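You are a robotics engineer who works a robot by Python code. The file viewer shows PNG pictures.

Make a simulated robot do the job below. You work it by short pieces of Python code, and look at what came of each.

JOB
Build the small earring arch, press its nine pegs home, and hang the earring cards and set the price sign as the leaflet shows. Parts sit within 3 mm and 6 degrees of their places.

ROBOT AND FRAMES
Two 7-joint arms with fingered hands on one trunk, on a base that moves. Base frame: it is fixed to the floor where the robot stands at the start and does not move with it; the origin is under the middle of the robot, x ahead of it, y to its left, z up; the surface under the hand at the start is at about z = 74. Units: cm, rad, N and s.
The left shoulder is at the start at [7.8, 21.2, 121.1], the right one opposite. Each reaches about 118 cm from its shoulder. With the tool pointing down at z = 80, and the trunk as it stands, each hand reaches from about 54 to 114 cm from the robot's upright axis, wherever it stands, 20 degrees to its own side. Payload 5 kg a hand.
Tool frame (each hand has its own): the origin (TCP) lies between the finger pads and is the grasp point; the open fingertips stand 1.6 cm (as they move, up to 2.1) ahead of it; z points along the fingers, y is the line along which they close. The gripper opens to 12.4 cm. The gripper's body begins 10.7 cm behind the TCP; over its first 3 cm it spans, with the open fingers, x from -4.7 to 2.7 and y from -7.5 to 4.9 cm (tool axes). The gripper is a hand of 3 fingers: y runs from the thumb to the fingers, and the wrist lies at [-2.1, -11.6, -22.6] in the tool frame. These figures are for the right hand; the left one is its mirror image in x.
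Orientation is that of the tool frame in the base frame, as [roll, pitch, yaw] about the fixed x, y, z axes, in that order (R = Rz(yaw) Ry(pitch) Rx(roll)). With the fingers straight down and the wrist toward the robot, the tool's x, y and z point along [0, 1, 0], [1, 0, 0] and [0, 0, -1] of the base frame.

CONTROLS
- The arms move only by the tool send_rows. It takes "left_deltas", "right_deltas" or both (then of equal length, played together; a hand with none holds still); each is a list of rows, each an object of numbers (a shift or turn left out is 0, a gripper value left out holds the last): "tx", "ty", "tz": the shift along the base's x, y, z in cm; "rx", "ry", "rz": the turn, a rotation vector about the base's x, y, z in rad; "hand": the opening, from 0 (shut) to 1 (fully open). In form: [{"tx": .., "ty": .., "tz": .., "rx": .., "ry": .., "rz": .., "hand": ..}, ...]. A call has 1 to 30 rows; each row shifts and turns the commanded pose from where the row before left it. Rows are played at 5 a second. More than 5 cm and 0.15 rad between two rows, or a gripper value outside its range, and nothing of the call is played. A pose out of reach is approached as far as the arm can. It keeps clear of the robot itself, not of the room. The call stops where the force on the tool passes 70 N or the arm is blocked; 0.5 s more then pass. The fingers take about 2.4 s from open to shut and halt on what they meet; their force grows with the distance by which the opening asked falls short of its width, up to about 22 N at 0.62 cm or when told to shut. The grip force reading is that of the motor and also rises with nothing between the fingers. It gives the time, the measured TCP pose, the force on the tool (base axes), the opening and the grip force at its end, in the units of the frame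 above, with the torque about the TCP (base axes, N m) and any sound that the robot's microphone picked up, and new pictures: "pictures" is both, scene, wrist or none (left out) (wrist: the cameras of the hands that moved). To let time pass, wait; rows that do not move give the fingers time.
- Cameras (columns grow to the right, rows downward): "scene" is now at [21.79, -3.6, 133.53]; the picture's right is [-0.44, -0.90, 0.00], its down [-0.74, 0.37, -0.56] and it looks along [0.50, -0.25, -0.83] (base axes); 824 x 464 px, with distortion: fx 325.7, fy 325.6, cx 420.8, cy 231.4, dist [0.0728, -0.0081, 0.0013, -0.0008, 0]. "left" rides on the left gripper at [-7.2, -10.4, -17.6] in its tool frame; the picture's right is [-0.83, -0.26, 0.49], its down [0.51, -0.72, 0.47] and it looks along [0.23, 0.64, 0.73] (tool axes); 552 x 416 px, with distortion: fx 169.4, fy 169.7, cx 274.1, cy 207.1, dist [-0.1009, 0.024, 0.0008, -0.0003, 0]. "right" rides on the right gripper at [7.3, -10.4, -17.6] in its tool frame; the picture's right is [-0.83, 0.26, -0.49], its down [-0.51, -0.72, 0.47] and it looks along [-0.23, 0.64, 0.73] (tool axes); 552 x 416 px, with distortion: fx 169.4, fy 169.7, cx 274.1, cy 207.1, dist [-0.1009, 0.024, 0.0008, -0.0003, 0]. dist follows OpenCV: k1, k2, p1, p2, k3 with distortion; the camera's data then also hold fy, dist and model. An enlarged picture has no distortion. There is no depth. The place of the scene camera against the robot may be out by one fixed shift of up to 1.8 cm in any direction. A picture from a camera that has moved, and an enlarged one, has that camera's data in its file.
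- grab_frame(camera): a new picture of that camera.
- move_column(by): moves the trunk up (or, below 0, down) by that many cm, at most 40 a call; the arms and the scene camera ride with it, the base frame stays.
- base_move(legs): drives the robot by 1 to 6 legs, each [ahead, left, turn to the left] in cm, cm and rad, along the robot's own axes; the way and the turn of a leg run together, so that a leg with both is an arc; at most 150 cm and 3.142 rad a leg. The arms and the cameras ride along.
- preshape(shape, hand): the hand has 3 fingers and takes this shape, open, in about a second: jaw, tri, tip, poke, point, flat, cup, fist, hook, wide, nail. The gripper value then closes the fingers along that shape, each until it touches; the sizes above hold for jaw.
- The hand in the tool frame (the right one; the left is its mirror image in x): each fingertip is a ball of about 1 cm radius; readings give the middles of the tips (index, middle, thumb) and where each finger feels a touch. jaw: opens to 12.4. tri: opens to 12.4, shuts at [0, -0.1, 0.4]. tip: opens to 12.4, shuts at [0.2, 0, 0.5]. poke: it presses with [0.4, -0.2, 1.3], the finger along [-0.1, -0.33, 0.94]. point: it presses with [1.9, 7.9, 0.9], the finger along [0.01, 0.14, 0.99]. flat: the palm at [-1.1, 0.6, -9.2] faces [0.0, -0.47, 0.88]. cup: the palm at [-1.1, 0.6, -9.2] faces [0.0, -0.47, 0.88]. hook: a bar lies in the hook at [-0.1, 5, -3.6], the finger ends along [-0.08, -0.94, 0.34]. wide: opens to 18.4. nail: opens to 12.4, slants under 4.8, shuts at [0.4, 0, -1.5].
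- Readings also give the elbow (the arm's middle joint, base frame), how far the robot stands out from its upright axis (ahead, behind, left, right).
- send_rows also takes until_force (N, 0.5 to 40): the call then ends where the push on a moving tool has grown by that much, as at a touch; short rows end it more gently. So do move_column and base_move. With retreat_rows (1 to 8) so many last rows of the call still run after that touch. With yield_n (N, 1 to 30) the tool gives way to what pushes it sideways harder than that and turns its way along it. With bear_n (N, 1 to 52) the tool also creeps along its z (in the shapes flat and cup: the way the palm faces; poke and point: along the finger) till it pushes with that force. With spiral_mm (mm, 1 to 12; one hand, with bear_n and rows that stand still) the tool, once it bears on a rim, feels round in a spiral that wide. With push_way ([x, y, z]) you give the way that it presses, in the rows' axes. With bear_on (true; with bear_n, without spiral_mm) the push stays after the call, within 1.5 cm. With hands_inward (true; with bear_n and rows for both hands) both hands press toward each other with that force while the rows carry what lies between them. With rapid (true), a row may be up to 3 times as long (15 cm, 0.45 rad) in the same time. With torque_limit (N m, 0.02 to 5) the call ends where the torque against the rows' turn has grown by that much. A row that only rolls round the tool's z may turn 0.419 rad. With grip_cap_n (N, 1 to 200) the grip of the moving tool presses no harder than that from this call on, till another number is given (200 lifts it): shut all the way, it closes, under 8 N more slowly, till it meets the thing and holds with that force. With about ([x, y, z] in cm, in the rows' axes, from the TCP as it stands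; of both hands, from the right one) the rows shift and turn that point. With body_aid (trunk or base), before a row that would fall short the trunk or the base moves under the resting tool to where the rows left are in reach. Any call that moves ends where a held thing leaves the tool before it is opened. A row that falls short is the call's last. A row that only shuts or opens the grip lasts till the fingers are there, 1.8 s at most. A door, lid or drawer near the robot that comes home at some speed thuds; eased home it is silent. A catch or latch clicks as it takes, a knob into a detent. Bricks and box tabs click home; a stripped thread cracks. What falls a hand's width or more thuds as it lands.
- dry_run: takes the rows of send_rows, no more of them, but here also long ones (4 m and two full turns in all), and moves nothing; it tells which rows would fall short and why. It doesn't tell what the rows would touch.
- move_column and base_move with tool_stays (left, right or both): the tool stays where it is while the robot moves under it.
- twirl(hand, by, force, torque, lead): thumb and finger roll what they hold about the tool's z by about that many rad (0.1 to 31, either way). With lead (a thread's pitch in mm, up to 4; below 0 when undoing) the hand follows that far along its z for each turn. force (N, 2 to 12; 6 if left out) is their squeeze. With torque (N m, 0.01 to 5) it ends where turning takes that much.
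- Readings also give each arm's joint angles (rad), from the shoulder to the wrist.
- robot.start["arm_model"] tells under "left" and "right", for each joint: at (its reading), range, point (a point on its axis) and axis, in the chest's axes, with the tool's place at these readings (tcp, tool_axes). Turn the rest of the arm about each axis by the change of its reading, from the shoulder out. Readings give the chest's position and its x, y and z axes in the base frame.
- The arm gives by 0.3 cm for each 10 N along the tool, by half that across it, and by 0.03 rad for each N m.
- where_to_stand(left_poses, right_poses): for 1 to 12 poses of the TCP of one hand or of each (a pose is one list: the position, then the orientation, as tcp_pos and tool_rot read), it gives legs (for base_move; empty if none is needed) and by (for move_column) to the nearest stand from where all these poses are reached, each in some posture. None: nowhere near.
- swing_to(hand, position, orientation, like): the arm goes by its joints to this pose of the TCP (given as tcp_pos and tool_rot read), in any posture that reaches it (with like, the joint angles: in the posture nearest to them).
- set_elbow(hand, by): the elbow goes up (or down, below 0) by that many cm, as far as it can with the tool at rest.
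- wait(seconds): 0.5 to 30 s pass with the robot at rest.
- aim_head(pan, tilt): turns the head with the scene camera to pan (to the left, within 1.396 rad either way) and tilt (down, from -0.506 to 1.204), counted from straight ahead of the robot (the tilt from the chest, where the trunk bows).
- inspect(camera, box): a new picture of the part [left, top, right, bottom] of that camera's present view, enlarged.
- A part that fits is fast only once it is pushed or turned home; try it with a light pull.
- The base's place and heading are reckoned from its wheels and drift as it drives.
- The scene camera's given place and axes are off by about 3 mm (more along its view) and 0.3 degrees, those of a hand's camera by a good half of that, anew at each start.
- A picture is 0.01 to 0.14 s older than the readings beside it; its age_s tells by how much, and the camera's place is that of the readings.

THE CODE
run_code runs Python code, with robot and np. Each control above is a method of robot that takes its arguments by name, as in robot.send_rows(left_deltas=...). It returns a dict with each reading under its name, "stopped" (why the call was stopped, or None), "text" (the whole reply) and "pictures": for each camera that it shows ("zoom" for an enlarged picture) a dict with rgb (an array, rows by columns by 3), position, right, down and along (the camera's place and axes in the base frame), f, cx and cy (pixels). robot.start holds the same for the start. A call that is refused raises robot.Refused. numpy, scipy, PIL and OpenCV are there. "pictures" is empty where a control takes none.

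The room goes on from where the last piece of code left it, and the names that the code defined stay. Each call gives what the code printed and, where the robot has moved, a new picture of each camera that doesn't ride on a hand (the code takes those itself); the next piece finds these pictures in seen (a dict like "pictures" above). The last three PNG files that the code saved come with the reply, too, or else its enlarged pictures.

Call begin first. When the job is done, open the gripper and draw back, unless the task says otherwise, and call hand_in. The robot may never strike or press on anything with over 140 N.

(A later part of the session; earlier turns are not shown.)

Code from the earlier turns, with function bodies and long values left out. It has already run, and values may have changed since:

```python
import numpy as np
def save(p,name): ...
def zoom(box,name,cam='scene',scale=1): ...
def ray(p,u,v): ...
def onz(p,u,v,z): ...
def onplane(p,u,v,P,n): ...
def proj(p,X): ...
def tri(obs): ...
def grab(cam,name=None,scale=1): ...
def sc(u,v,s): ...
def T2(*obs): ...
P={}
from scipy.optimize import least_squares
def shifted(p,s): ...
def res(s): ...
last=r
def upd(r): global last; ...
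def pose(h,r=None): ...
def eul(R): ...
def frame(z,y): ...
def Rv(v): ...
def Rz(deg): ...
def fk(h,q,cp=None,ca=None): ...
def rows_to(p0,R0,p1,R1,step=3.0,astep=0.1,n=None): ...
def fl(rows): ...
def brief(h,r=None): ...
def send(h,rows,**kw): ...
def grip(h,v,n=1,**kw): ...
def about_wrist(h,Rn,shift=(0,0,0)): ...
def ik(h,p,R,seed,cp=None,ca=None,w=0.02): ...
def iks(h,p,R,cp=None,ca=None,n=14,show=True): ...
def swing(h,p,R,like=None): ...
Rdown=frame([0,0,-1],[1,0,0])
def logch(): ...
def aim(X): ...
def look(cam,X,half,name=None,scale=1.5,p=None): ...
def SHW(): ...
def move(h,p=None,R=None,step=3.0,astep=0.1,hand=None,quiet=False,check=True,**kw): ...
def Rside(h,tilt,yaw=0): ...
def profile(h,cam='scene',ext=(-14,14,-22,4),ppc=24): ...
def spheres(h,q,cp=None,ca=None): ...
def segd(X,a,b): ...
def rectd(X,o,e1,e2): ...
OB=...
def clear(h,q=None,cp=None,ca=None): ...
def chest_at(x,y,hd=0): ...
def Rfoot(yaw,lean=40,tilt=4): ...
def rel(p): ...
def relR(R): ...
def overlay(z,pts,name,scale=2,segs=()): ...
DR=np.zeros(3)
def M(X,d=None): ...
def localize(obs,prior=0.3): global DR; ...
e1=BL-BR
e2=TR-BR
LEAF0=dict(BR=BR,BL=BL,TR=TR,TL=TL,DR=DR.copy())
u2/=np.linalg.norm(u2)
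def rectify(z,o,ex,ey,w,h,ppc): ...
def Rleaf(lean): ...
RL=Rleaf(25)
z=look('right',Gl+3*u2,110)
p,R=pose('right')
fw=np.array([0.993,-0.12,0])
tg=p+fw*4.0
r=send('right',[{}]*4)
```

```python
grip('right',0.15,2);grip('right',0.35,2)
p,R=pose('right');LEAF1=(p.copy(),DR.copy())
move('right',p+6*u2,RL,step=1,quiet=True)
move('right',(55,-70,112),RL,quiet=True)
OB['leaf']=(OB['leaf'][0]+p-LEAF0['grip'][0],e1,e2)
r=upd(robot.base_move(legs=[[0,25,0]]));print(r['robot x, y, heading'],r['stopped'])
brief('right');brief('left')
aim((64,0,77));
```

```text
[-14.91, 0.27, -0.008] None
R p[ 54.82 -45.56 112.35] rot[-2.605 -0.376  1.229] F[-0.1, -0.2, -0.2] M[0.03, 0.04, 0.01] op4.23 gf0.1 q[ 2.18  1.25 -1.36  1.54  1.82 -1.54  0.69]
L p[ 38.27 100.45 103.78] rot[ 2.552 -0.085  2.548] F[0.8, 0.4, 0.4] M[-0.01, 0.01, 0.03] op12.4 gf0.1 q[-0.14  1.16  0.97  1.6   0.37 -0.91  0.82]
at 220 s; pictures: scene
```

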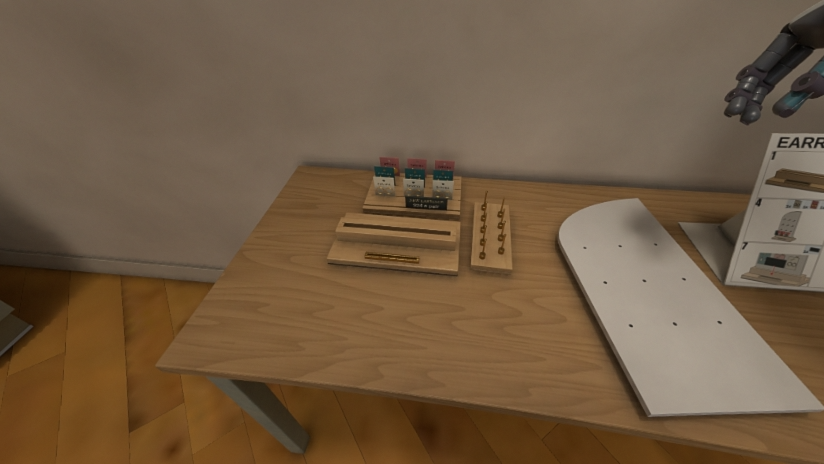

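```python
PO=np.array([28.35,-46.17,76.56]);PV=np.array([0.9964,0.0845,0]);PU=np.array([-0.0845,0.9964,0]);PN=np.array([0,0,1.])
def pan_axes(deg,d=None):
    Q=Rz(np.degrees((DR if d is None else d)[2])); t=np.radians(deg)
    return Q@PU,Q@(PV*np.cos(t)+PN*np.sin(t)),Q@(-PV*np.sin(t)+PN*np.cos(t))
def pan_pt(u,v,w,deg):
    U,V,N=pan_axes(deg)
    if deg<=18.2: return M(PO+8.2*PV)+U*u+V*(v-8.2)+N*w
    o=M(PO+8.2*PV)-8.2*pan_axes(18.2)[1]; return o+U*u+V*v+N*w
def Rarc(deg,al=55):
    U,V,N=pan_axes(deg);a=np.radians(al); return frame(-V*np.cos(a)-U*np.sin(a),-N)
r=upd(robot.move_column(by=5));logch()
cp,ca=chest_at(-5,-20)
for deg,back in [(18,8),(18,0),(45,0),(70,0)]:
    R_=Rarc(deg);p_=pan_pt(-0.5,42.5,0.6,deg)-R_[:,2]*(0.4+back)
    o=iks('left',p_,R_,cp,ca,show=False,n=10);print(deg,back,p_)
    for m,q,e,wv in o[:4]: print(round(m,2),q.round(2),e.round(0),wv.round(0),clear('left',q,cp,ca))
Rp=Rv([np.radians(25),0,0])@Rz(60)@Rdown;print(Rp)
o=iks('right',pan_pt(-5,1.6,2.5,0),Rp,cp,ca)
```

```text
[-44.5, 11.9] [  5.24  -0.07 125.94] 26.3
18 8 [ 73.009 -37.599  89.219]
0.71 [ 1.67  0.3  -1.41  1.13 -1.17  1.14 -1.62] [ 46.  12. 109.] [ 79. -17. 104.] {'leaf': (30.9, 'pip'), 'wall': (4.5, 'cam'), 'table': (8.2, 'pip')}
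0.69 [ 1.62  0.29 -1.3   1.13  1.88 -1.19  1.54] [ 45.  12. 107.] [ 79. -17. 104.] {'leaf': (30.9, 'pip'), 'wall': (4.5, 'cam'), 'table': (8.2, 'pip')}
0.68 [ 1.56  0.27 -1.19  1.13  1.78 -1.25  1.56] [ 45.  11. 105.] [ 79. -17. 104.] {'leaf': (30.9, 'pip'), 'wall': (4.5, 'cam'), 'table': (8.2, 'pip')}
0.65 [ 1.51  0.25 -1.09  1.13 -1.46  1.31 -1.57] [ 44.  10. 103.] [ 79. -17. 104.] {'leaf': (30.9, 'pip'), 'wall': (4.5, 'cam'), 'table': (8.2, 'pip')}
18 0 [ 69.152 -44.463  87.801]
0.65 [ 1.69  0.24 -1.51  1.19  1.98 -1.01  1.61] [ 47.   9. 110.] [ 75. -24. 102.] {'leaf': (23.4, 'pip'), 'wall': (7.5, 'cam'), 'table': (6.7, 'pip')}
0.64 [ 1.66  0.24 -1.45  1.19 -1.22  1.04 -1.52] [ 46.   9. 108.] [ 75. -24. 102.] {'leaf': (23.4, 'pip'), 'wall': (7.5, 'cam'), 'table': (6.7, 'pip')}
0.63 [ 1.6   0.23 -1.35  1.19  1.83 -1.11  1.65] [ 45.   9. 106.] [ 75. -24. 102.] {'leaf': (23.4, 'pip'), 'wall': (7.5, 'cam'), 'table': (6.7, 'pip')}
0.62 [ 1.54  0.22 -1.25  1.19  1.73 -1.17  1.66] [ 45.   8. 104.] [ 75. -24. 102.] {'leaf': (23.4, 'pip'), 'wall': (7.5, 'cam'), 'table': (6.7, 'pip')}
45 0 [ 58.529 -45.267 104.637]
0.66 [ 1.63  0.37 -1.19  1.85 -1.9   1.15 -1.04] [ 45.  15. 108.] [ 57. -26. 121.] {'leaf': (21.7, 'pip'), 'wall': (22.7, 'knuck'), 'table': (25.8, 'pip')}
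0.66 [ 1.61  0.36 -1.17  1.85 -1.91  1.18 -1.05] [ 45.  15. 108.] [ 57. -26. 121.] {'leaf': (21.7, 'pip'), 'wall': (22.7, 'knuck'), 'table': (25.8, 'pip')}
0.66 [ 1.49  0.3  -1.03  1.85 -1.98  1.3  -1.1 ] [ 43.  13. 103.] [ 57. -26. 121.] {'leaf': (21.7, 'pip'), 'wall': (22.7, 'knuck'), 'table': (22.4, 'upper')}
0.66 [ 1.8   0.41 -1.39  1.85  1.34 -0.99  2.16] [ 46.  17. 115.] [ 57. -26. 121.] {'leaf': (21.7, 'pip'), 'wall': (22.7, 'knuck'), 'table': (25.8, 'pip')}
70 0 [ 42.834 -46.455 114.357]
0.19 [ 1.72  0.29 -1.21  2.33 -2.35  1.45 -0.71] [ 47.  12. 112.] [ 34. -27. 129.] {'leaf': (31.2, 'pip'), 'wall': (38.3, 'pip'), 'table': (31.6, 'upper')}
0.19 [ 1.6   0.24 -1.11  2.33 -2.39  1.55 -0.81] [ 46.   9. 107.] [ 34. -27. 129.] {'leaf': (31.2, 'pip'), 'wall': (38.3, 'pip'), 'table': (26.3, 'upper')}
0.19 [ 1.58  0.23 -1.1   2.33 -2.39  1.56 -0.82] [ 45.   9. 106.] [ 34. -27. 129.] {'leaf': (31.2, 'pip'), 'wall': (38.3, 'pip'), 'table': (25.6, 'upper')}
0.19 [ 1.91  0.34 -1.37  2.33  0.84 -1.31  2.57] [ 48.  14. 120.] [ 34. -27. 129.] {'leaf': (31.2, 'pip'), 'wall': (38.3, 'pip'), 'table': (38.0, 'pip')}
[[-0.866  0.5    0.   ]
 [ 0.453  0.785  0.423]
 [ 0.211  0.366 -0.906]]
 m0.34 [-0.22  1.92 -0.45  2.17  0.63  0.56  0.42] elb [ 14. -87. 135.] wr [ 26. -72.  95.]
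 m0.34 [ 0.27  1.74 -0.79  2.17  0.15  0.47  0.85] elb [  6. -89. 130.] wr [ 26. -72.  95.]
 m0.34 [ 0.32  1.73 -0.84  2.17  0.12  0.47  0.88] elb [  5. -89. 130.] wr [ 26. -72.  95.]
 m0.34 [ 0.49  1.71 -0.98  2.17  0.04  0.47  0.96] elb [  4. -89. 129.] wr [ 26. -72.  95.]
 m0.34 [ 0.72  1.7  -1.19  2.17 -0.05  0.47  1.04] elb [  3. -89. 128.] wr [ 26. -72.  95.]
 m0.34 [-0.65  1.22  0.45  2.17 -0.86  0.66  1.76] elb [-10. -87. 115.] wr [ 26. -72.  95.]
at 221 s; pictures: scene
```

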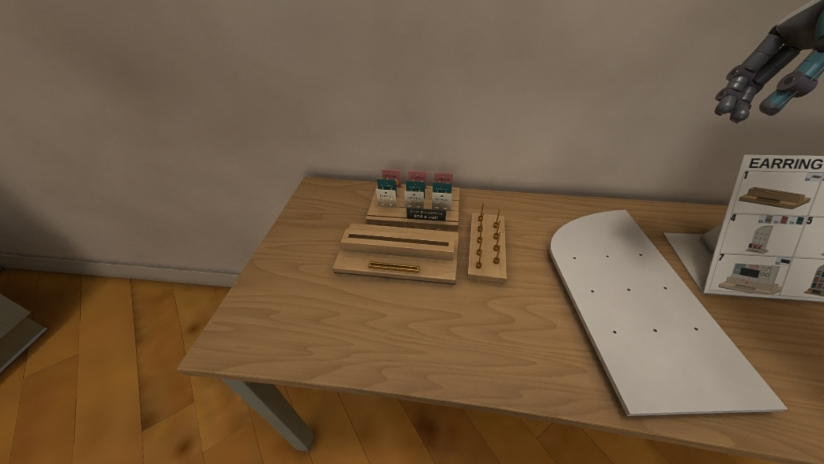

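```python
cp,ca=chest_at(-8,-20)
qr,e=ik('right',np.array([32,-54,98.]),Rp,[0.9,1.6,-1.2,2.2,0.2,-0.3,1.0],cp,ca);print(qr,e)
ql,e=ik('left',np.array([66,-28,104.]),Rarc(18,57),[1.62,0.29,-1.3,1.3,-1.2,1.19,-1.54],cp,ca);print(ql,e,clear('left',ql,cp,ca))
a,b,c=fk('right',qr);print(a);swing('right',a,b,qr)
a,b,c=fk('left',ql);print(a,clear('left',ql))
a2=a+[-10,0,8]
swing('left',a2,b,ql)
r=upd(robot.base_move(legs=[[7,-20.2,0]]));print(r['robot x, y, heading'],r['stopped'])
upd(robot.preshape(shape='poke',hand='right'))
aim((50,-42,77))
Za=look('right',(40,-46,77),150);overlay(Za,[M(x) for x in P.values()],'a.png')
Zb=look('left',(62,-43,77),120);overlay(Zb,[M(x) for x in P.values()],'b.png')
```

```text
[ 1.869  1.878 -1.737  2.284  2.483 -0.764 -1.165] 0.00024326510272200665
[ 1.725  0.56  -1.247  1.485 -1.188  1.254 -1.397] 1.779007073787157e-06 {'leaf': (38.2, 'pip'), 'wall': (13.0, 'cam'), 'table': (22.9, 'pip')}
[ 24.829 -34.015  97.998]
R p[ 24.9  -33.96  97.99] rot[ 2.759 -0.209  2.654] F[0.0, -0.7, 0.8] M[-0.01, 0.0, -0.02] op4.26 gf0.1 q[ 1.83  1.88 -1.7   2.28  2.49 -0.76 -1.18]
[ 58.916  -8.272 103.611] {'leaf': (57.9, 'pip'), 'wall': (22.2, 'cam'), 'table': (22.5, 'pip')}
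L p[ 48.9   -8.22 111.58] rot[-1.744  0.261  2.615] F[-0.6, 0.0, -0.3] M[0.02, 0.01, 0.02] op12.4 gf0.1 q[ 1.75  0.68 -1.19  1.82 -1.2   1.23 -1.14]
[-8.01, -19.66, -0.008] None
at 238 s; pictures: scene, a.png, b.png
```

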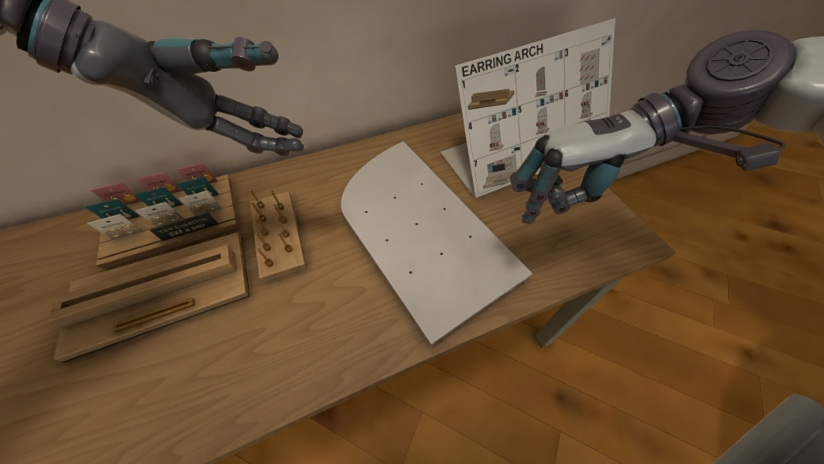

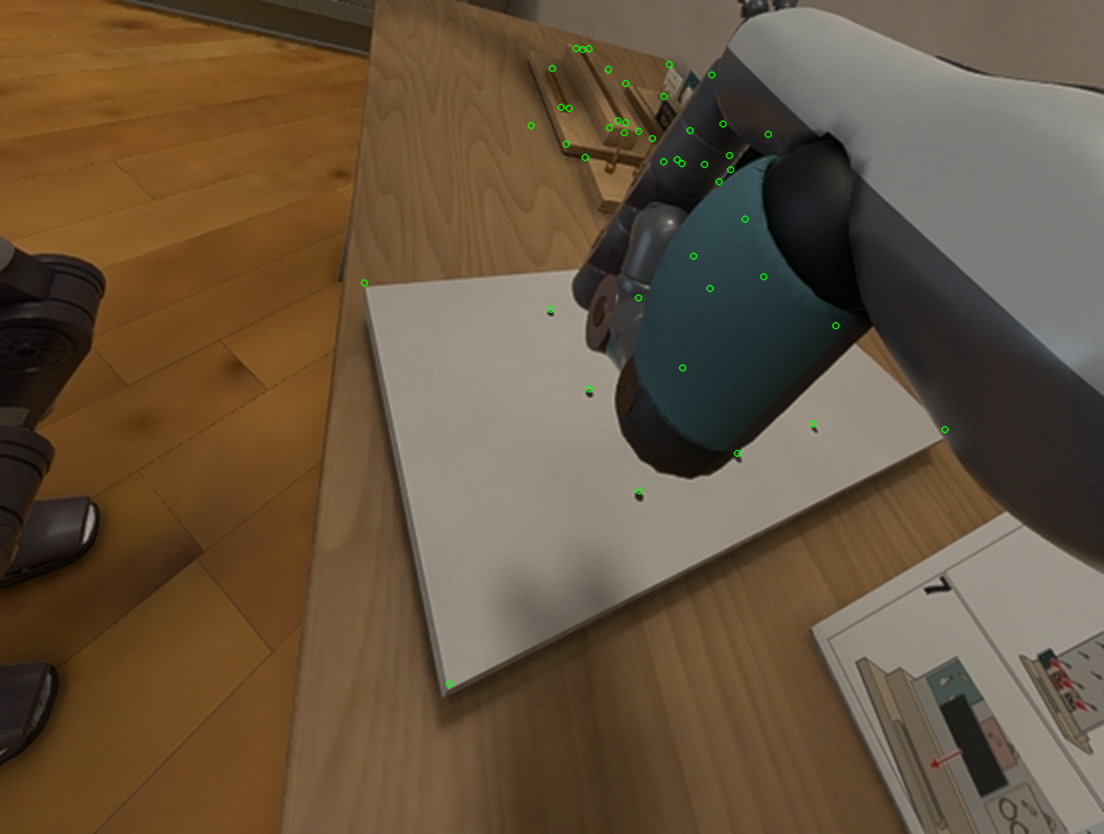

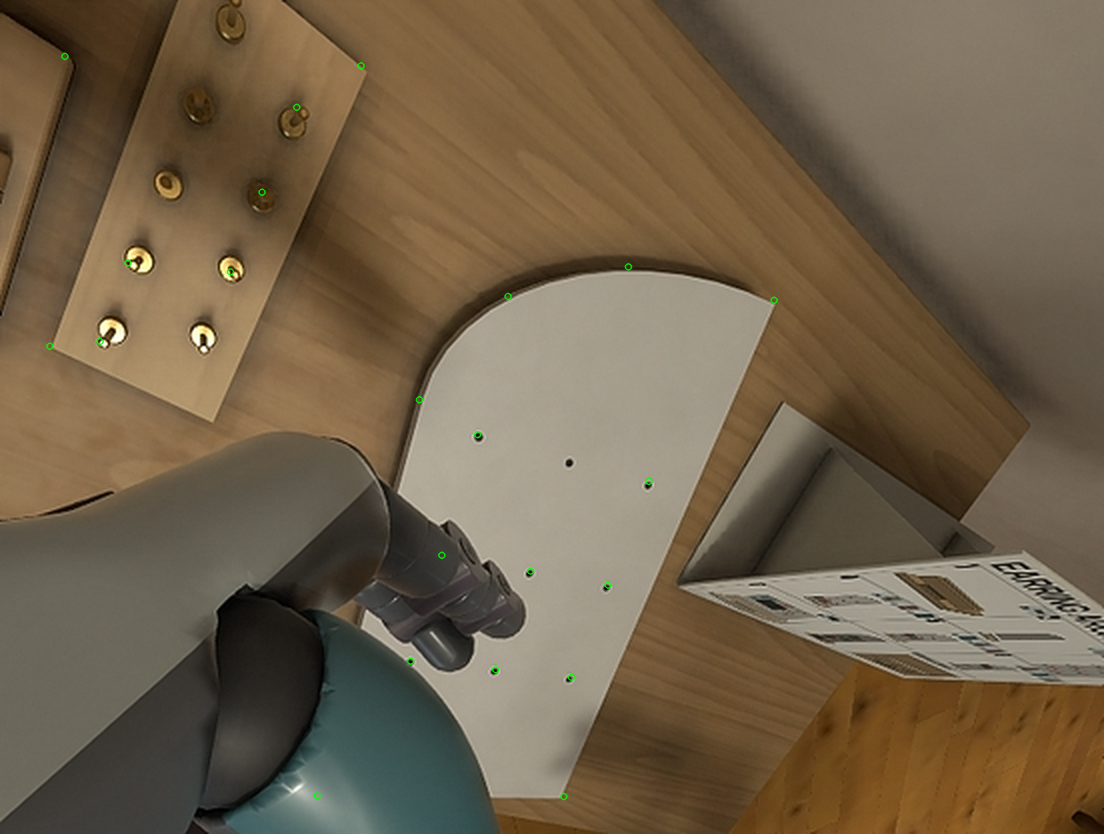

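```python
localize([(Za,2,'h20',(550,312)),(Za,2,'h21',(589,393)),(Za,2,'h22',(639,496)),(Za,2,'h02',(814,428)),(Zb,2,'h00',(478,437)),(Zb,2,'h02',(648,485)),(Zb,2,'h11',(529,573)),(Zb,2,'h22',(569,679)),(Zb,2,'pegL4',(103,344)),(Zb,2,'pegR0',(303,115))])
print(last['right_fingertips'])
tipc=np.array(last['right_fingertips'][0])
def poke_at(X): return np.array(X)+[0,0,1.05]-Rp@tipc
X0=pan_pt(-4,1.9,1.2,0);print(X0)
move('right',poke_at(X0)+[0,0,2],Rp)
r=move('right',poke_at(X0)+[0,0,-0.5],Rp,step=0.5,until_force=3)
```

```text
drift [ 0.1  -1.74] -0.67 rms 0.152
[[0.33, 0.11, 0.39], [-1.31, -0.38, -5.69], [0.8, -0.44, -4.99]]
[ 30.385 -51.387  77.76 ]
R p[ 30.65 -51.56  81.03] rot[ 2.758 -0.213  2.656] F[0.3, -0.4, 0.2] M[0.02, 0.01, -0.01] op0.03 gf0.1 q[ 1.75  1.67 -2.05  2.16  2.71 -0.49 -1.68]
R p[ 30.58 -51.78  78.82] rot[ 2.757 -0.215  2.664] F[-0.7, -1.0, -0.7] M[0.0, 0.0, -0.02] op0.03 gf0.1 q[ 1.74  1.63 -2.09  2.12  2.79 -0.49 -1.78] STOP:stopped in row 5 (right hand): the force on the tool changed by as much as was asked; the commanded pose now lies on the row's line, as far along as the tool got right_touch:[[-0.22, 0.15, 1.3], None, None]
at 242 s; pictures: scene
```

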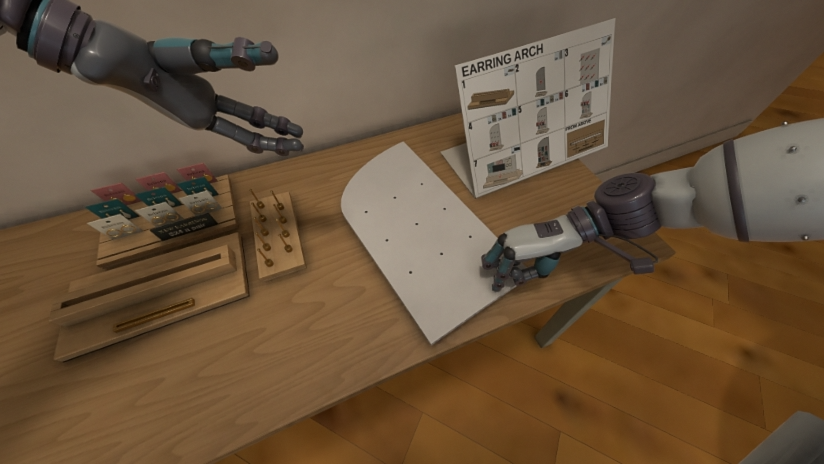

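```python
send('right',[{'tz':0.5},{}])
r=upd(robot.set_elbow(hand='right',by=-8));brief('right');print(r['right_elbow'],r['stopped'])
for i in range(8):
    r=send('right',[{'tz':-0.15}]*2+[{}]*2);print(r['right_tcp_pos'],r.get('right_mean force'),r['right_fingertips'][0],np.round(r['right_joint angles'][4:],2))
    if r['right_mean force'][2]>30: break
```

```text
R p[ 30.64 -51.76  79.3 ] rot[ 2.757 -0.215  2.664] F[-0.4, -0.5, -1.6] M[0.06, -0.05, 0.0] op0.03 gf0.0 q[ 2.13  1.67 -2.43  2.14  2.66 -0.51 -1.66]
[-3.54, -89.04, 121.88] None
[30.46, -51.73, 79.1] [0.2, -0.24, -0.09] [0.33, 0.11, 0.39] [ 2.69 -0.51 -1.69]
[30.44, -51.77, 78.85] [0.39, 0.21, 0.56] [0.33, 0.11, 0.39] [ 2.72 -0.5  -1.72]
[30.44, -51.76, 78.82] [-0.48, -0.31, 8.23] [0.33, 0.11, 0.39] [ 2.73 -0.5  -1.73]
[30.45, -51.98, 78.76] [-2.23, -0.01, 17.07] [0.33, 0.19, 0.41] [ 2.74 -0.51 -1.75]
[30.52, -51.88, 78.53] [-1.87, -0.77, 17.93] [0.39, 0.05, 0.38] [ 2.78 -0.5  -1.78]
[30.63, -51.8, 78.32] [-2.55, -0.31, 17.57] [0.39, 0.05, 0.38] [ 2.79 -0.5  -1.8 ]
[30.23, -51.8, 77.86] [-3.17, -1.07, 17.62] [0.47, -0.01, 0.38] [ 2.81 -0.49 -1.82]
[30.48, -51.89, 77.55] [-2.87, -0.94, 16.73] [0.41, 0.08, 0.38] [ 2.83 -0.49 -1.84]
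at 253 s; pictures: scene
```

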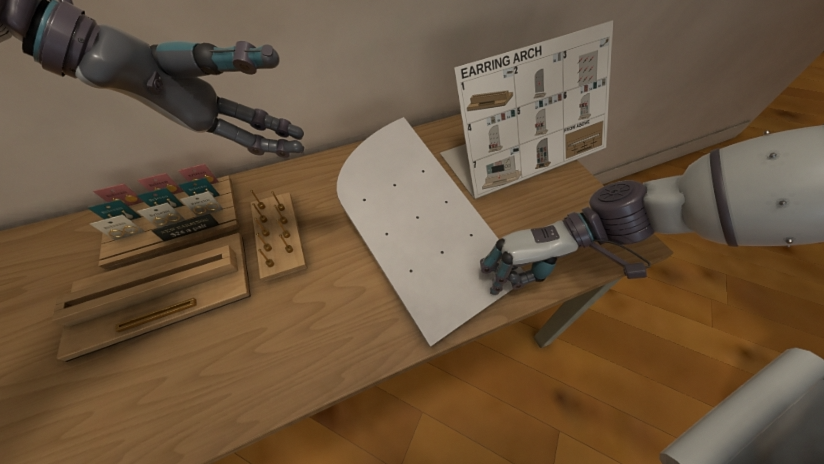

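```python
for i in range(6):
    r=send('right',[{'tz':-0.1}]*2+[{}]*2);print(r['right_tcp_pos'],r.get('right_mean force'),np.round(r['right_joint angles'][4:],2))
    if r['right_mean force'][2]>20: break
def pan_outline(deg):
    pts=[(12.5,0),(-12.5,0),(-12.5,48.9)]+[(-12.5+25*np.sin(a),34.2+14.7*np.cos(a)) for a in np.linspace(0.2,np.pi/2,8)]
    X=[pan_pt(u,v,1.2,deg) for u,v in pts]; return [pan_pt(u,v,1.2,deg) for u in (-7.83,0,7.83) for v in (14.05,23.55,33.05)],list(zip(X,X[1:]+X[:1]))
Zb=look('left',(62,-43,84),140);a,b=pan_outline(18);overlay(Zb,a,'a.png',2,b)
```

```text
[30.39, -51.81, 77.49] [-2.61, -0.51, 16.95] [ 2.84 -0.49 -1.85]
[30.4, -51.85, 77.16] [-3.13, -0.66, 16.66] [ 2.86 -0.48 -1.87]
[30.47, -51.73, 77.14] [-2.75, -0.44, 15.94] [ 2.86 -0.48 -1.88]
[30.43, -51.74, 77.12] [-0.54, -0.13, 16.22] [ 2.83 -0.48 -1.85]
[30.36, -51.7, 76.88] None [ 2.83 -0.48 -1.85]
Traceback (most recent call last):
  File "code48", line 4, in <module>
    if r['right_mean force'][2]>20: break
       ~^^^^^^^^^^^^^^^^^^^^
KeyError: 'right_mean force'
at 258 s; pictures: scene
```

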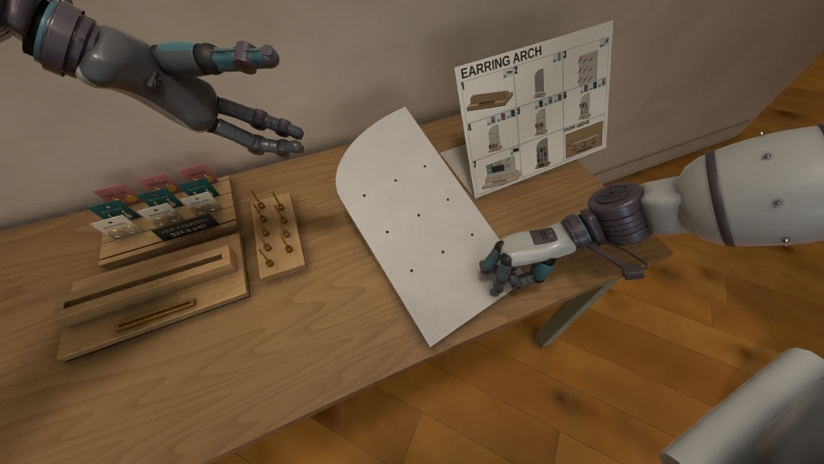

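```python
print(last['text'][:900])
def pan_outline(deg):
    pts=[(12.5,0),(-12.5,0),(-12.5,48.9)]+[(-12.5+25*np.sin(a),34.2+14.7*np.cos(a)) for a in np.linspace(0.2,np.pi/2,8)]
    X=[pan_pt(u,v,1.2,deg) for u,v in pts]; return [pan_pt(u,v,1.2,deg) for u in (-7.83,0,7.83) for v in (14.05,23.55,33.05)],list(zip(X,X[1:]+X[:1]))
Zb=look('left',(62,-43,84),140);a,b=pan_outline(18);overlay(Zb,a,'a.png',2,b)
```

```text
t: 257.7
left_tcp_pos: [55.75, -28.58, 111.66]
left_tool_rot: [-1.744, 0.261, 2.61]
left_wrist_force: [0.5, -0.1, -0.4]
left_moment: [0.02, 0.0, 0.0]
left_opening: 12.41
left_grip_force: 0.0
left_shape: jaw
left_fingertips: [[-0.93, 7.1, 0.38], [1.57, 7.15, 0.52], [-0.01, -7.21, 0.15]]
left_joint angles: [1.737, 0.675, -1.187, 1.81, -1.204, 1.236, -1.154]
left_elbow: [37.61, 28.05, 115.72]
right_tcp_pos: [30.36, -51.7, 76.88]
right_tool_rot: [2.762, -0.213, 2.665]
right_wrist_force: [-1.3, -0.1, 16.4]
right_moment: [0.13, -0.04, 0.01]
right_opening: 0.03
right_grip_force: 0.2
right_shape: poke
right_fingertips: [[0.47, 0.1, 0.36], [-1.31, -0.38, -5.69], [0.8, -0.42, -5.02]]
right_touch: [[-0.17, 0.46, 1.29], -, -]
right_joint angles: [2.094, 1.599, -2.489, 2.086, 2.834, -0.478, -1.848]
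right_elbow: [-0.62, -89.36, 122.98]
right hand out of reach, approached as far as the arm can: row 1 (
at 258 s; pictures: a.png
```

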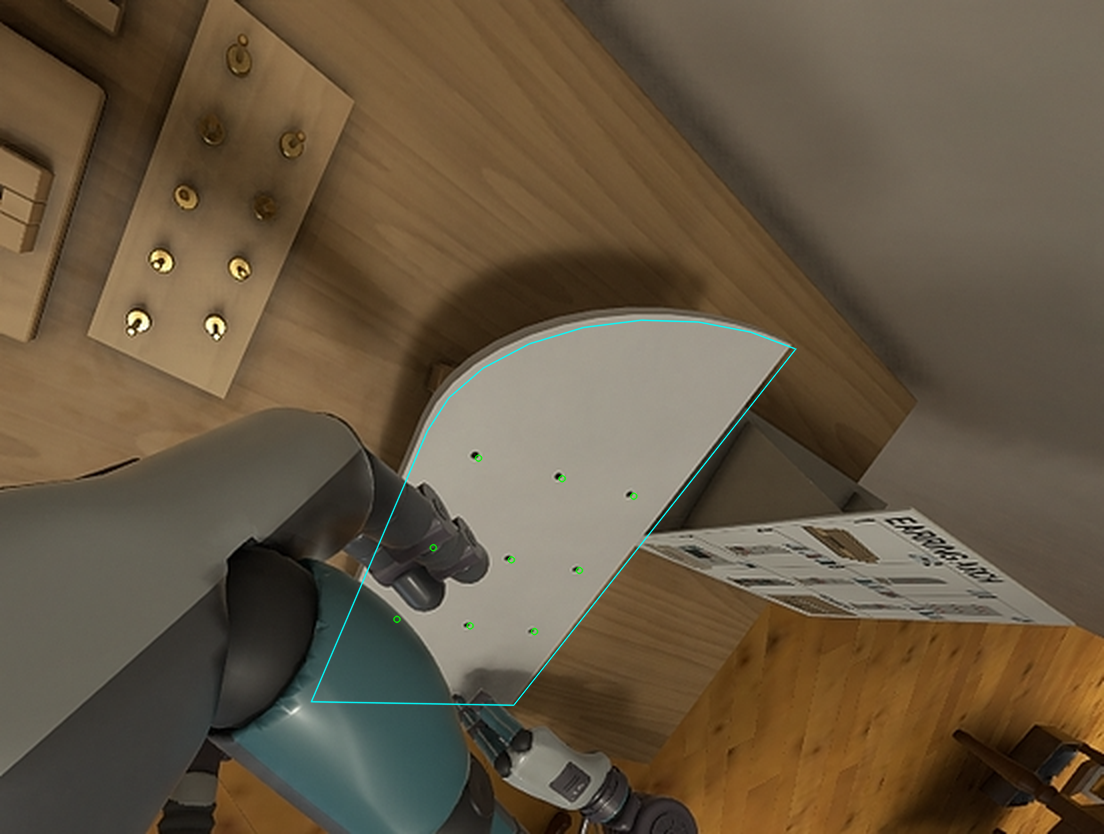

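```python
ob=[((7.83,33.05),(475,455)),((0,33.05),(558,476)),((-7.83,33.05),(630,494)),((0,23.55),(508,558)),((-7.83,23.55),(576,569)),((0,14.05),(467,625)),((-7.83,14.05),(531,631)),((-12.5,48.9),(792,347))]
def f(x): return np.concatenate([proj(Zb,[pan_pt(u,v,1.2,x[0])])[0]-sc(*uv,2) for (u,v),uv in ob])
s=least_squares(f,[17.]);print(s.x,np.abs(s.fun).max());deg=s.x[0]
Ra=Rarc(deg,57);Ga=pan_pt(-0.5,42.6,0.6,deg)-Ra[:,2]*0.4
move('left',Ga-Ra[:,2]*8+[0,0,9],Ra,hand=0.4,quiet=True);print(clear('left'))
move('left',Ga-Ra[:,2]*8,Ra,step=2,until_force=4);print(clear('left'));brief('right')
Zb=look('left',Ga,120);a,b=pan_outline(deg);overlay(Zb,a+[Ga],'a.png',2,b)
```

```text
[17.27] 1.4714295294675708
{'leaf': (29.9, 'pip'), 'wall': (4.8, 'cam'), 'table': (16.8, 'pip')}
L p[ 72.87 -37.73  88.69] rot[-1.736  0.253  2.63 ] F[0.1, -0.4, 0.6] M[-0.03, 0.03, 0.02] op4.97 gf0.1 q[ 1.6   0.25 -1.27  1.01 -1.26  1.2  -1.64]
{'leaf': (30.8, 'pip'), 'wall': (5.0, 'cam'), 'table': (7.5, 'pip')}
R p[ 30.44 -51.67  76.95] rot[ 2.763 -0.214  2.667] F[-0.3, 4.8, 17.5] M[0.09, -0.02, -0.01] op0.03 gf0.1 q[ 2.09  1.6  -2.49  2.09  2.83 -0.48 -1.85] right_touch:[[-0.24, -0.23, 1.18], None, None]
at 265 s; pictures: scene, a.png
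```

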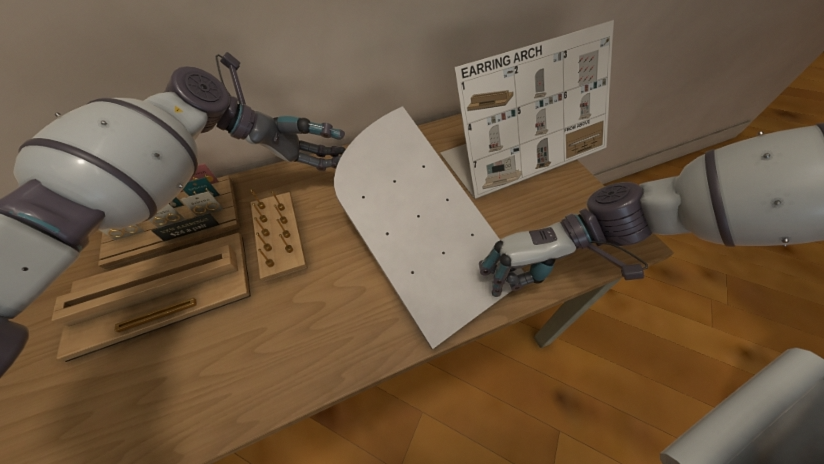

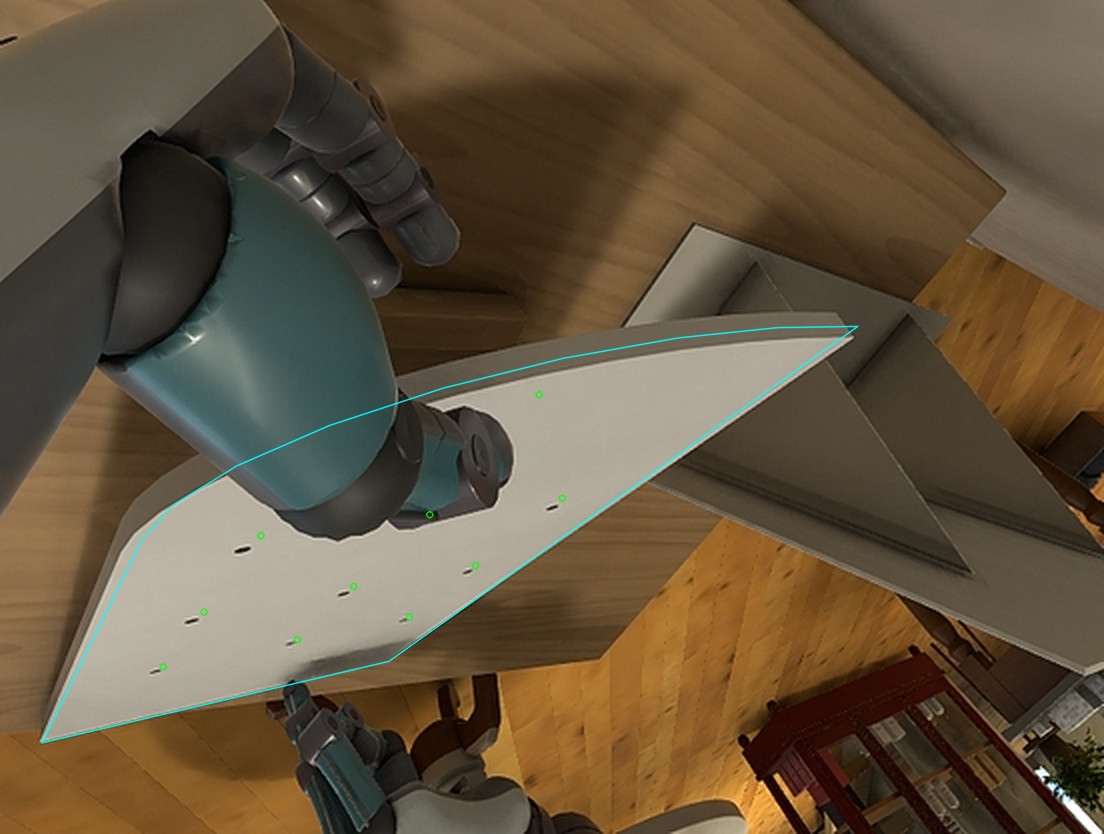

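```python
def fitpose(obs,R0,t0,prior=None):
    def f(x):
        R=Rv(x[:3])@R0;t=t0+x[3:]
        out=[]
        for p,s,X,uv in obs:
            o,d=ray(p,*sc(*uv,s)); v=R@np.array(X,float)+t-o; out+=list(v-d*(v@d))
        if prior is not None: out+=list(prior*x)
        return np.array(out)
    s=least_squares(f,np.zeros(6));print('rms',np.sqrt((s.fun**2).mean()*3).round(3),'drot',np.degrees(s.x[:3]).round(2),'dt',s.x[3:].round(2))
    return Rv(s.x[:3])@R0,t0+s.x[3:]
U,V,N=pan_axes(deg);R0=np.stack([U,V,N],1);t0=pan_pt(0,0,0,deg)
ob=[((7.83,33.05),(242,550)),((-7.83,33.05),(552,508)),((7.83,23.55),(192,621)),((0,23.55),(344,594)),((-7.83,23.55),(467,572)),((7.83,14.05),(155,672)),((0,14.05),(291,644)),((-7.83,14.05),(404,620)),((-12.5,48.9),(853,336)),((12.5,0),(42,741))]
Rpn,tpn=fitpose([(Zb,2,(u,v,1.2),uv) for (u,v),uv in ob],R0,t0)
U,V,N=Rpn.T;a=np.radians(57)
Ra=frame(-V*np.cos(a)-U*np.sin(a),-N);Ga=Rpn@[-0.4,42.6,0.6]+tpn-Ra[:,2]*0.4;print(Ga,tpn)
move('left',Ga-Ra[:,2]*8,Ra,step=2,quiet=True)
r=move('left',Ga,Ra,step=1,until_force=3)
look('left',Ga,120,'a.png',1.5);
```

```text
rms 0.058 drot [-0.44 -0.74  1.09] dt [-0.22 -0.02 -0.14]
[ 68.713 -43.751  87.77 ] [ 28.346 -47.527  73.989]
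L p[ 68.8  -43.8   87.84] rot[-1.738  0.264  2.634] F[1.0, 0.6, 0.7] M[-0.01, 0.0, -0.01] op4.97 gf0.0 q[ 1.57  0.22 -1.3   1.12 -1.32  1.11 -1.52]
at 270 s; pictures: scene, a.png
```

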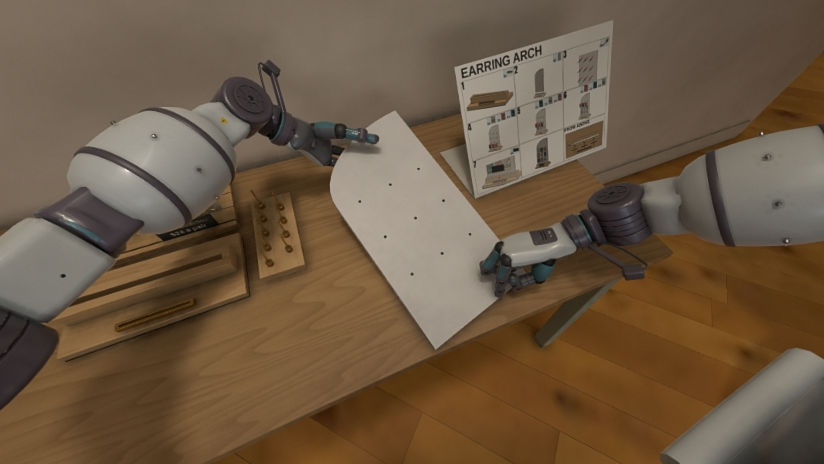

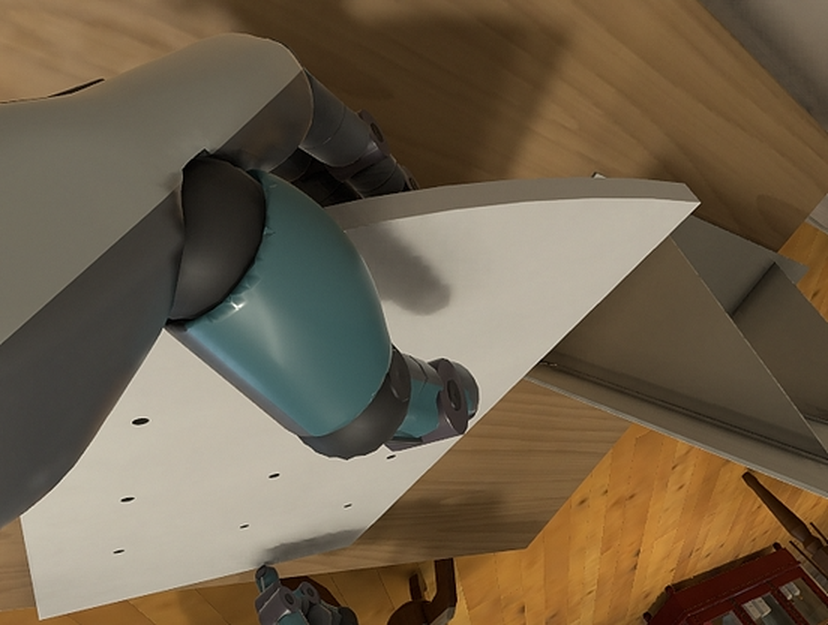

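```python
Zb=look('left',Ga,120)
ob=[((7.83,33.05),(140,421)),((7.83,23.55),(127,499)),((0,23.55),(274,476)),((-7.83,23.55),(391,456)),((7.83,14.05),(119,551)),((0,14.05),(244,526)),((-7.83,14.05),(347,506)),((-12.5,48.9),(700,201)),((12.5,0),(39,619))]
Rpn,tpn=fitpose([(Zb,1.5,(u,v,1.2),uv) for (u,v),uv in ob],Rpn,tpn)
U,V,N=Rpn.T;a=np.radians(57)
Ra=frame(-V*np.cos(a)-U*np.sin(a),-N);Ga=Rpn@[-0.4,42.6,0.6]+tpn-Ra[:,2]*0.4;print(Ga,tpn,np.degrees(np.arcsin(V[2])))
brief('right')
r=move('left',Ga,Ra,step=1,astep=0.05,until_force=3)
r=grip('left',0.0,3);brief('left');print(last['left_fingertips']);brief('right')
```

```text
rms 0.06 drot [-0.41  1.44  2.06] dt [ 0.27 -0.21  0.17]
[ 69.15  -42.407  86.889] [ 28.614 -47.733  74.157] 16.49263692281759
R p[ 30.32 -51.76  76.89] rot[ 2.765 -0.216  2.667] F[-2.3, 1.4, 14.6] M[0.02, 0.06, -0.02] op0.03 gf0.0 q[ 2.09  1.6  -2.49  2.09  2.82 -0.48 -1.84] right_touch:[[-0.15, -0.6, 0.98], None, None]
L p[ 69.18 -42.41  86.88] rot[-1.719  0.246  2.68 ] F[-0.6, 0.1, 0.0] M[-0.03, 0.01, 0.0] op4.97 gf0.2 q[ 1.55  0.25 -1.29  1.13 -1.32  1.09 -1.5 ]
L p[ 69.19 -42.4   86.85] rot[-1.722  0.247  2.676] F[1.2, -0.7, 0.2] M[0.04, -0.06, 0.04] op0.64 gf21.9 q[ 1.55  0.25 -1.3   1.13 -1.32  1.09 -1.5 ] left_touch:[[-0.82, 0.45, 0.5], [1.6, 0.57, 0.44], [0.01, -0.62, 0.28]]
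[[-0.93, 1.18, 0.46], [1.6, 1.33, 0.47], [0.01, -1.43, 0.36]]
R p[ 30.17 -51.8   76.7 ] rot[ 2.766 -0.217  2.666] F[-5.5, -2.7, 10.7] M[0.03, -0.04, 0.02] op0.03 gf0.1 q[ 2.09  1.6  -2.49  2.09  2.83 -0.48 -1.85] right_touch:[[-0.36, 0.46, 1.32], None, None]
at 274 s; pictures: scene, 284_zoom.png
```

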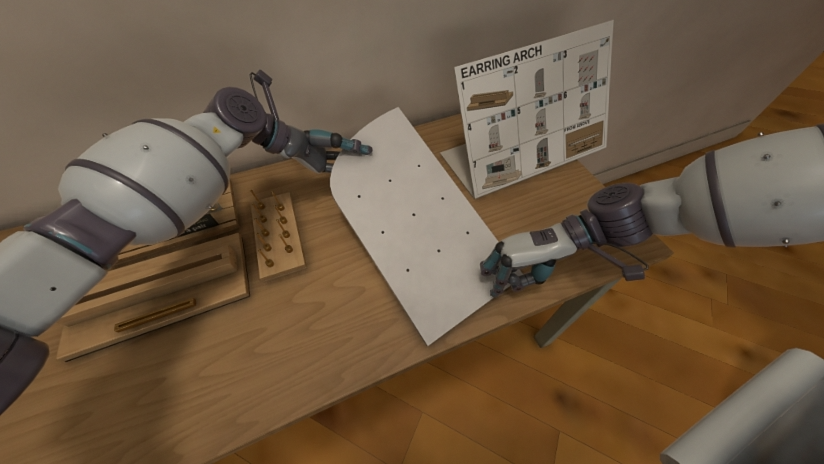

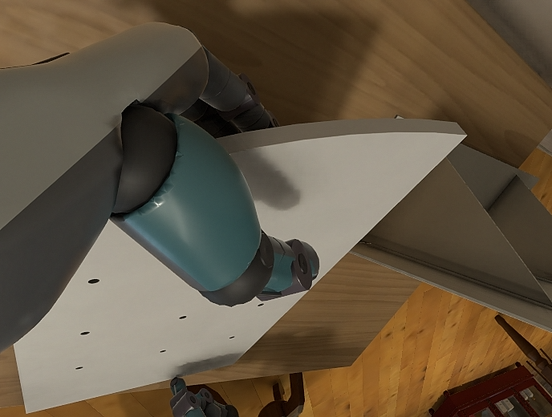

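```python
r=send('right',[{'tz':0.25}]*4+[{'tz':1.0}]*3);brief('right');brief('left')
p,R=pose('right');move('right',p+[-3,-12,14],R,quiet=True)
r=upd(robot.wait(seconds=1));print(r['left_mean force'],r['left_moment'])
Zb=look('left',Ga,120,'a.png',1.5)
Zs=look('scene',(50,-45,82),190,'b.png',1.5)
```

```text
R p[ 30.37 -52.09  80.33] rot[ 2.77  -0.215  2.663] F[-0.5, 0.2, -0.4] M[-0.02, 0.0, -0.03] op0.03 gf0.1 q[ 2.06  1.67 -2.38  2.13  2.65 -0.51 -1.64]
L p[ 69.3  -42.26  86.69] rot[-1.723  0.249  2.676] F[-0.5, 0.5, 0.5] M[0.04, -0.04, 0.04] op0.64 gf21.6 q[ 1.54  0.25 -1.3   1.12 -1.32  1.09 -1.51] left_touch:[[-0.86, 0.48, 0.54], [1.58, 0.56, 0.5], [0.05, -0.65, 0.25]]
[-0.27, -0.13, 0.04] [0.01, -0.01, 0.02]
at 279 s; pictures: scene, a.png, b.png
```

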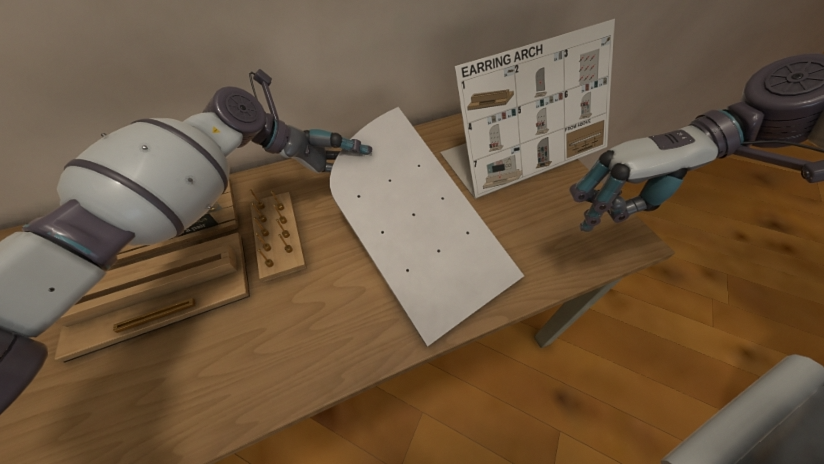

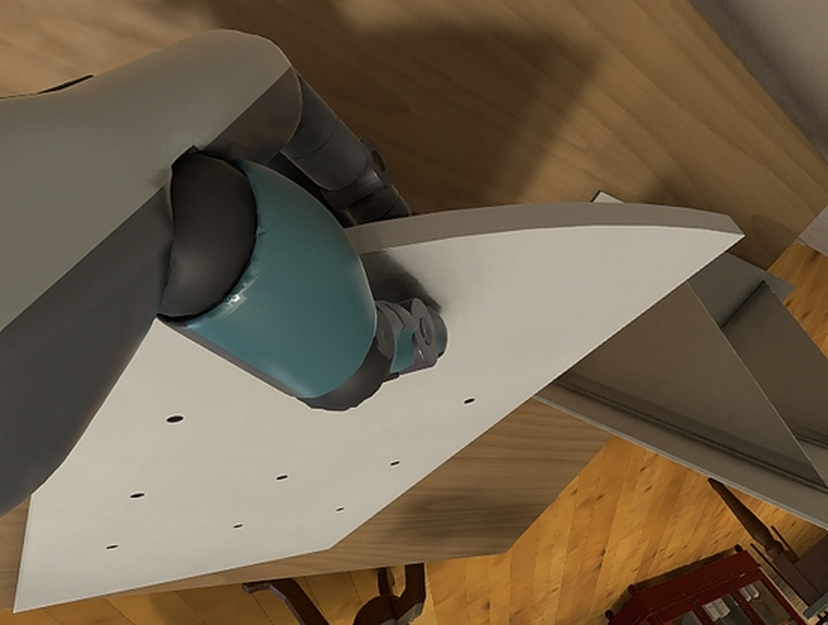

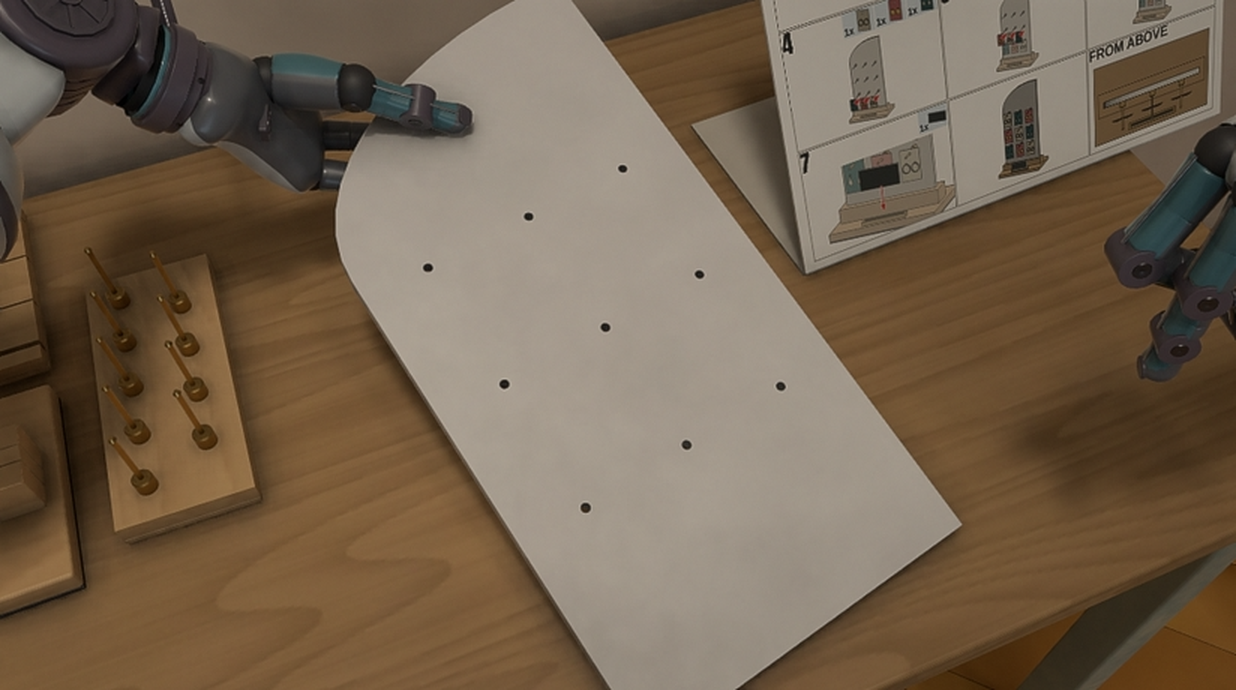

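```python
ob=[((7.83,33.05),(175,419)),((-7.83,33.05),(469,401)),((7.83,23.55),(137,495)),((0,23.55),(282,477)),((-7.83,23.55),(395,463)),((7.83,14.05),(111,547)),((0,14.05),(238,526)),((-7.83,14.05),(340,509)),((-12.5,48.9),(745,235)),((12.5,0),(15,611)),((-12.5,0),(330,548))]
Rpn,tpn=fitpose([(Zb,1.5,(u,v,1.2),uv) for (u,v),uv in ob],Rpn,tpn);print(tpn,np.degrees(np.arcsin(Rpn[2,:2])))
p,R=pose('left');print('grip in panel',Rpn.T@(p+0.4*R[:,2]-tpn))
p,R=pose('right');brief('right')
Rn=Rv([np.radians(25),0,0])@R
move('right',(36,-68,84),Rn)
z=look('right',(52,-48,79),130,'a.png',2);print(z['position'])
```

```text
rms 0.056 drot [ 0.04 -0.36 -2.12] dt [ 0.82  0.84 -0.07]
[ 29.434 -46.895  74.086] [-0.756 16.859]
grip in panel [ 0.481 41.856  0.421]
R p[ 27.65 -63.9   94.32] rot[ 2.767 -0.215  2.663] F[-0.8, -0.2, 0.7] M[0.02, 0.02, 0.02] op0.03 gf0.0 q[ 2.06  2.   -1.95  2.12  2.48 -1.01 -1.33]
Traceback (most recent call last):
  File "code54", line 7, in <module>
    move('right',(36,-68,84),Rn)
    ~~~~^^^^^^^^^^^^^^^^^^^^^^^^
  File "code18", line 9, in move
    if not t.startswith('every row'): raise RuntimeError('not in reach: '+t)
                                      ^^^^^^^^^^^^^^^^^^^^^^^^^^^^^^^^^^^^^^
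RuntimeError: not in reach: right hand would fall short: row 4, 5 (row 4: joint 3, 5 at its end (1 is at the shoulder); short by 1.2 cm and 0.035 rad; another posture of the arm reaches the last pose; with body_aid the robot looks for a place from which the rows are in reach)
right fingertips at the last pose, as now bent (base frame): [[35.4, -67.5, 84.1], [36.8, -73.0, 87.0], [34.8, -71.8, 87.4]]
at 279 s; pictures: scene
```

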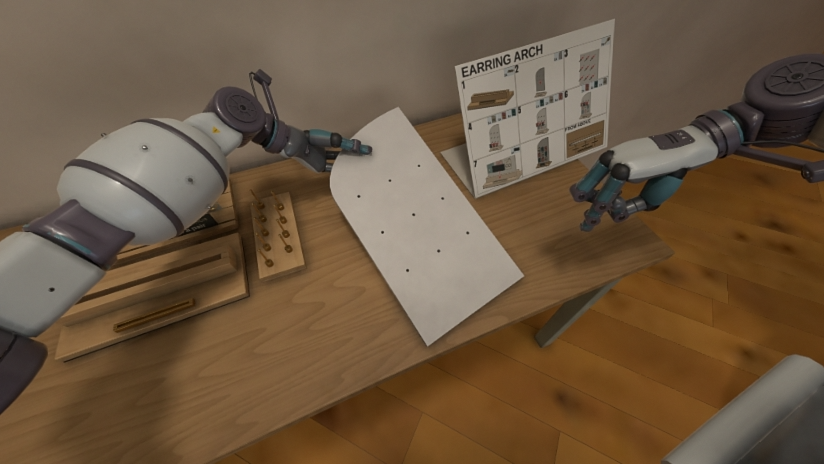

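```python
z=look('right',(52,-48,79),110,'a.png',1.6);print(z['position'])
grab('left','b.png',1.6);
```

```text
[ 16.13 -76.24 108.3 ]
at 279 s; pictures: a.png, b.png
```

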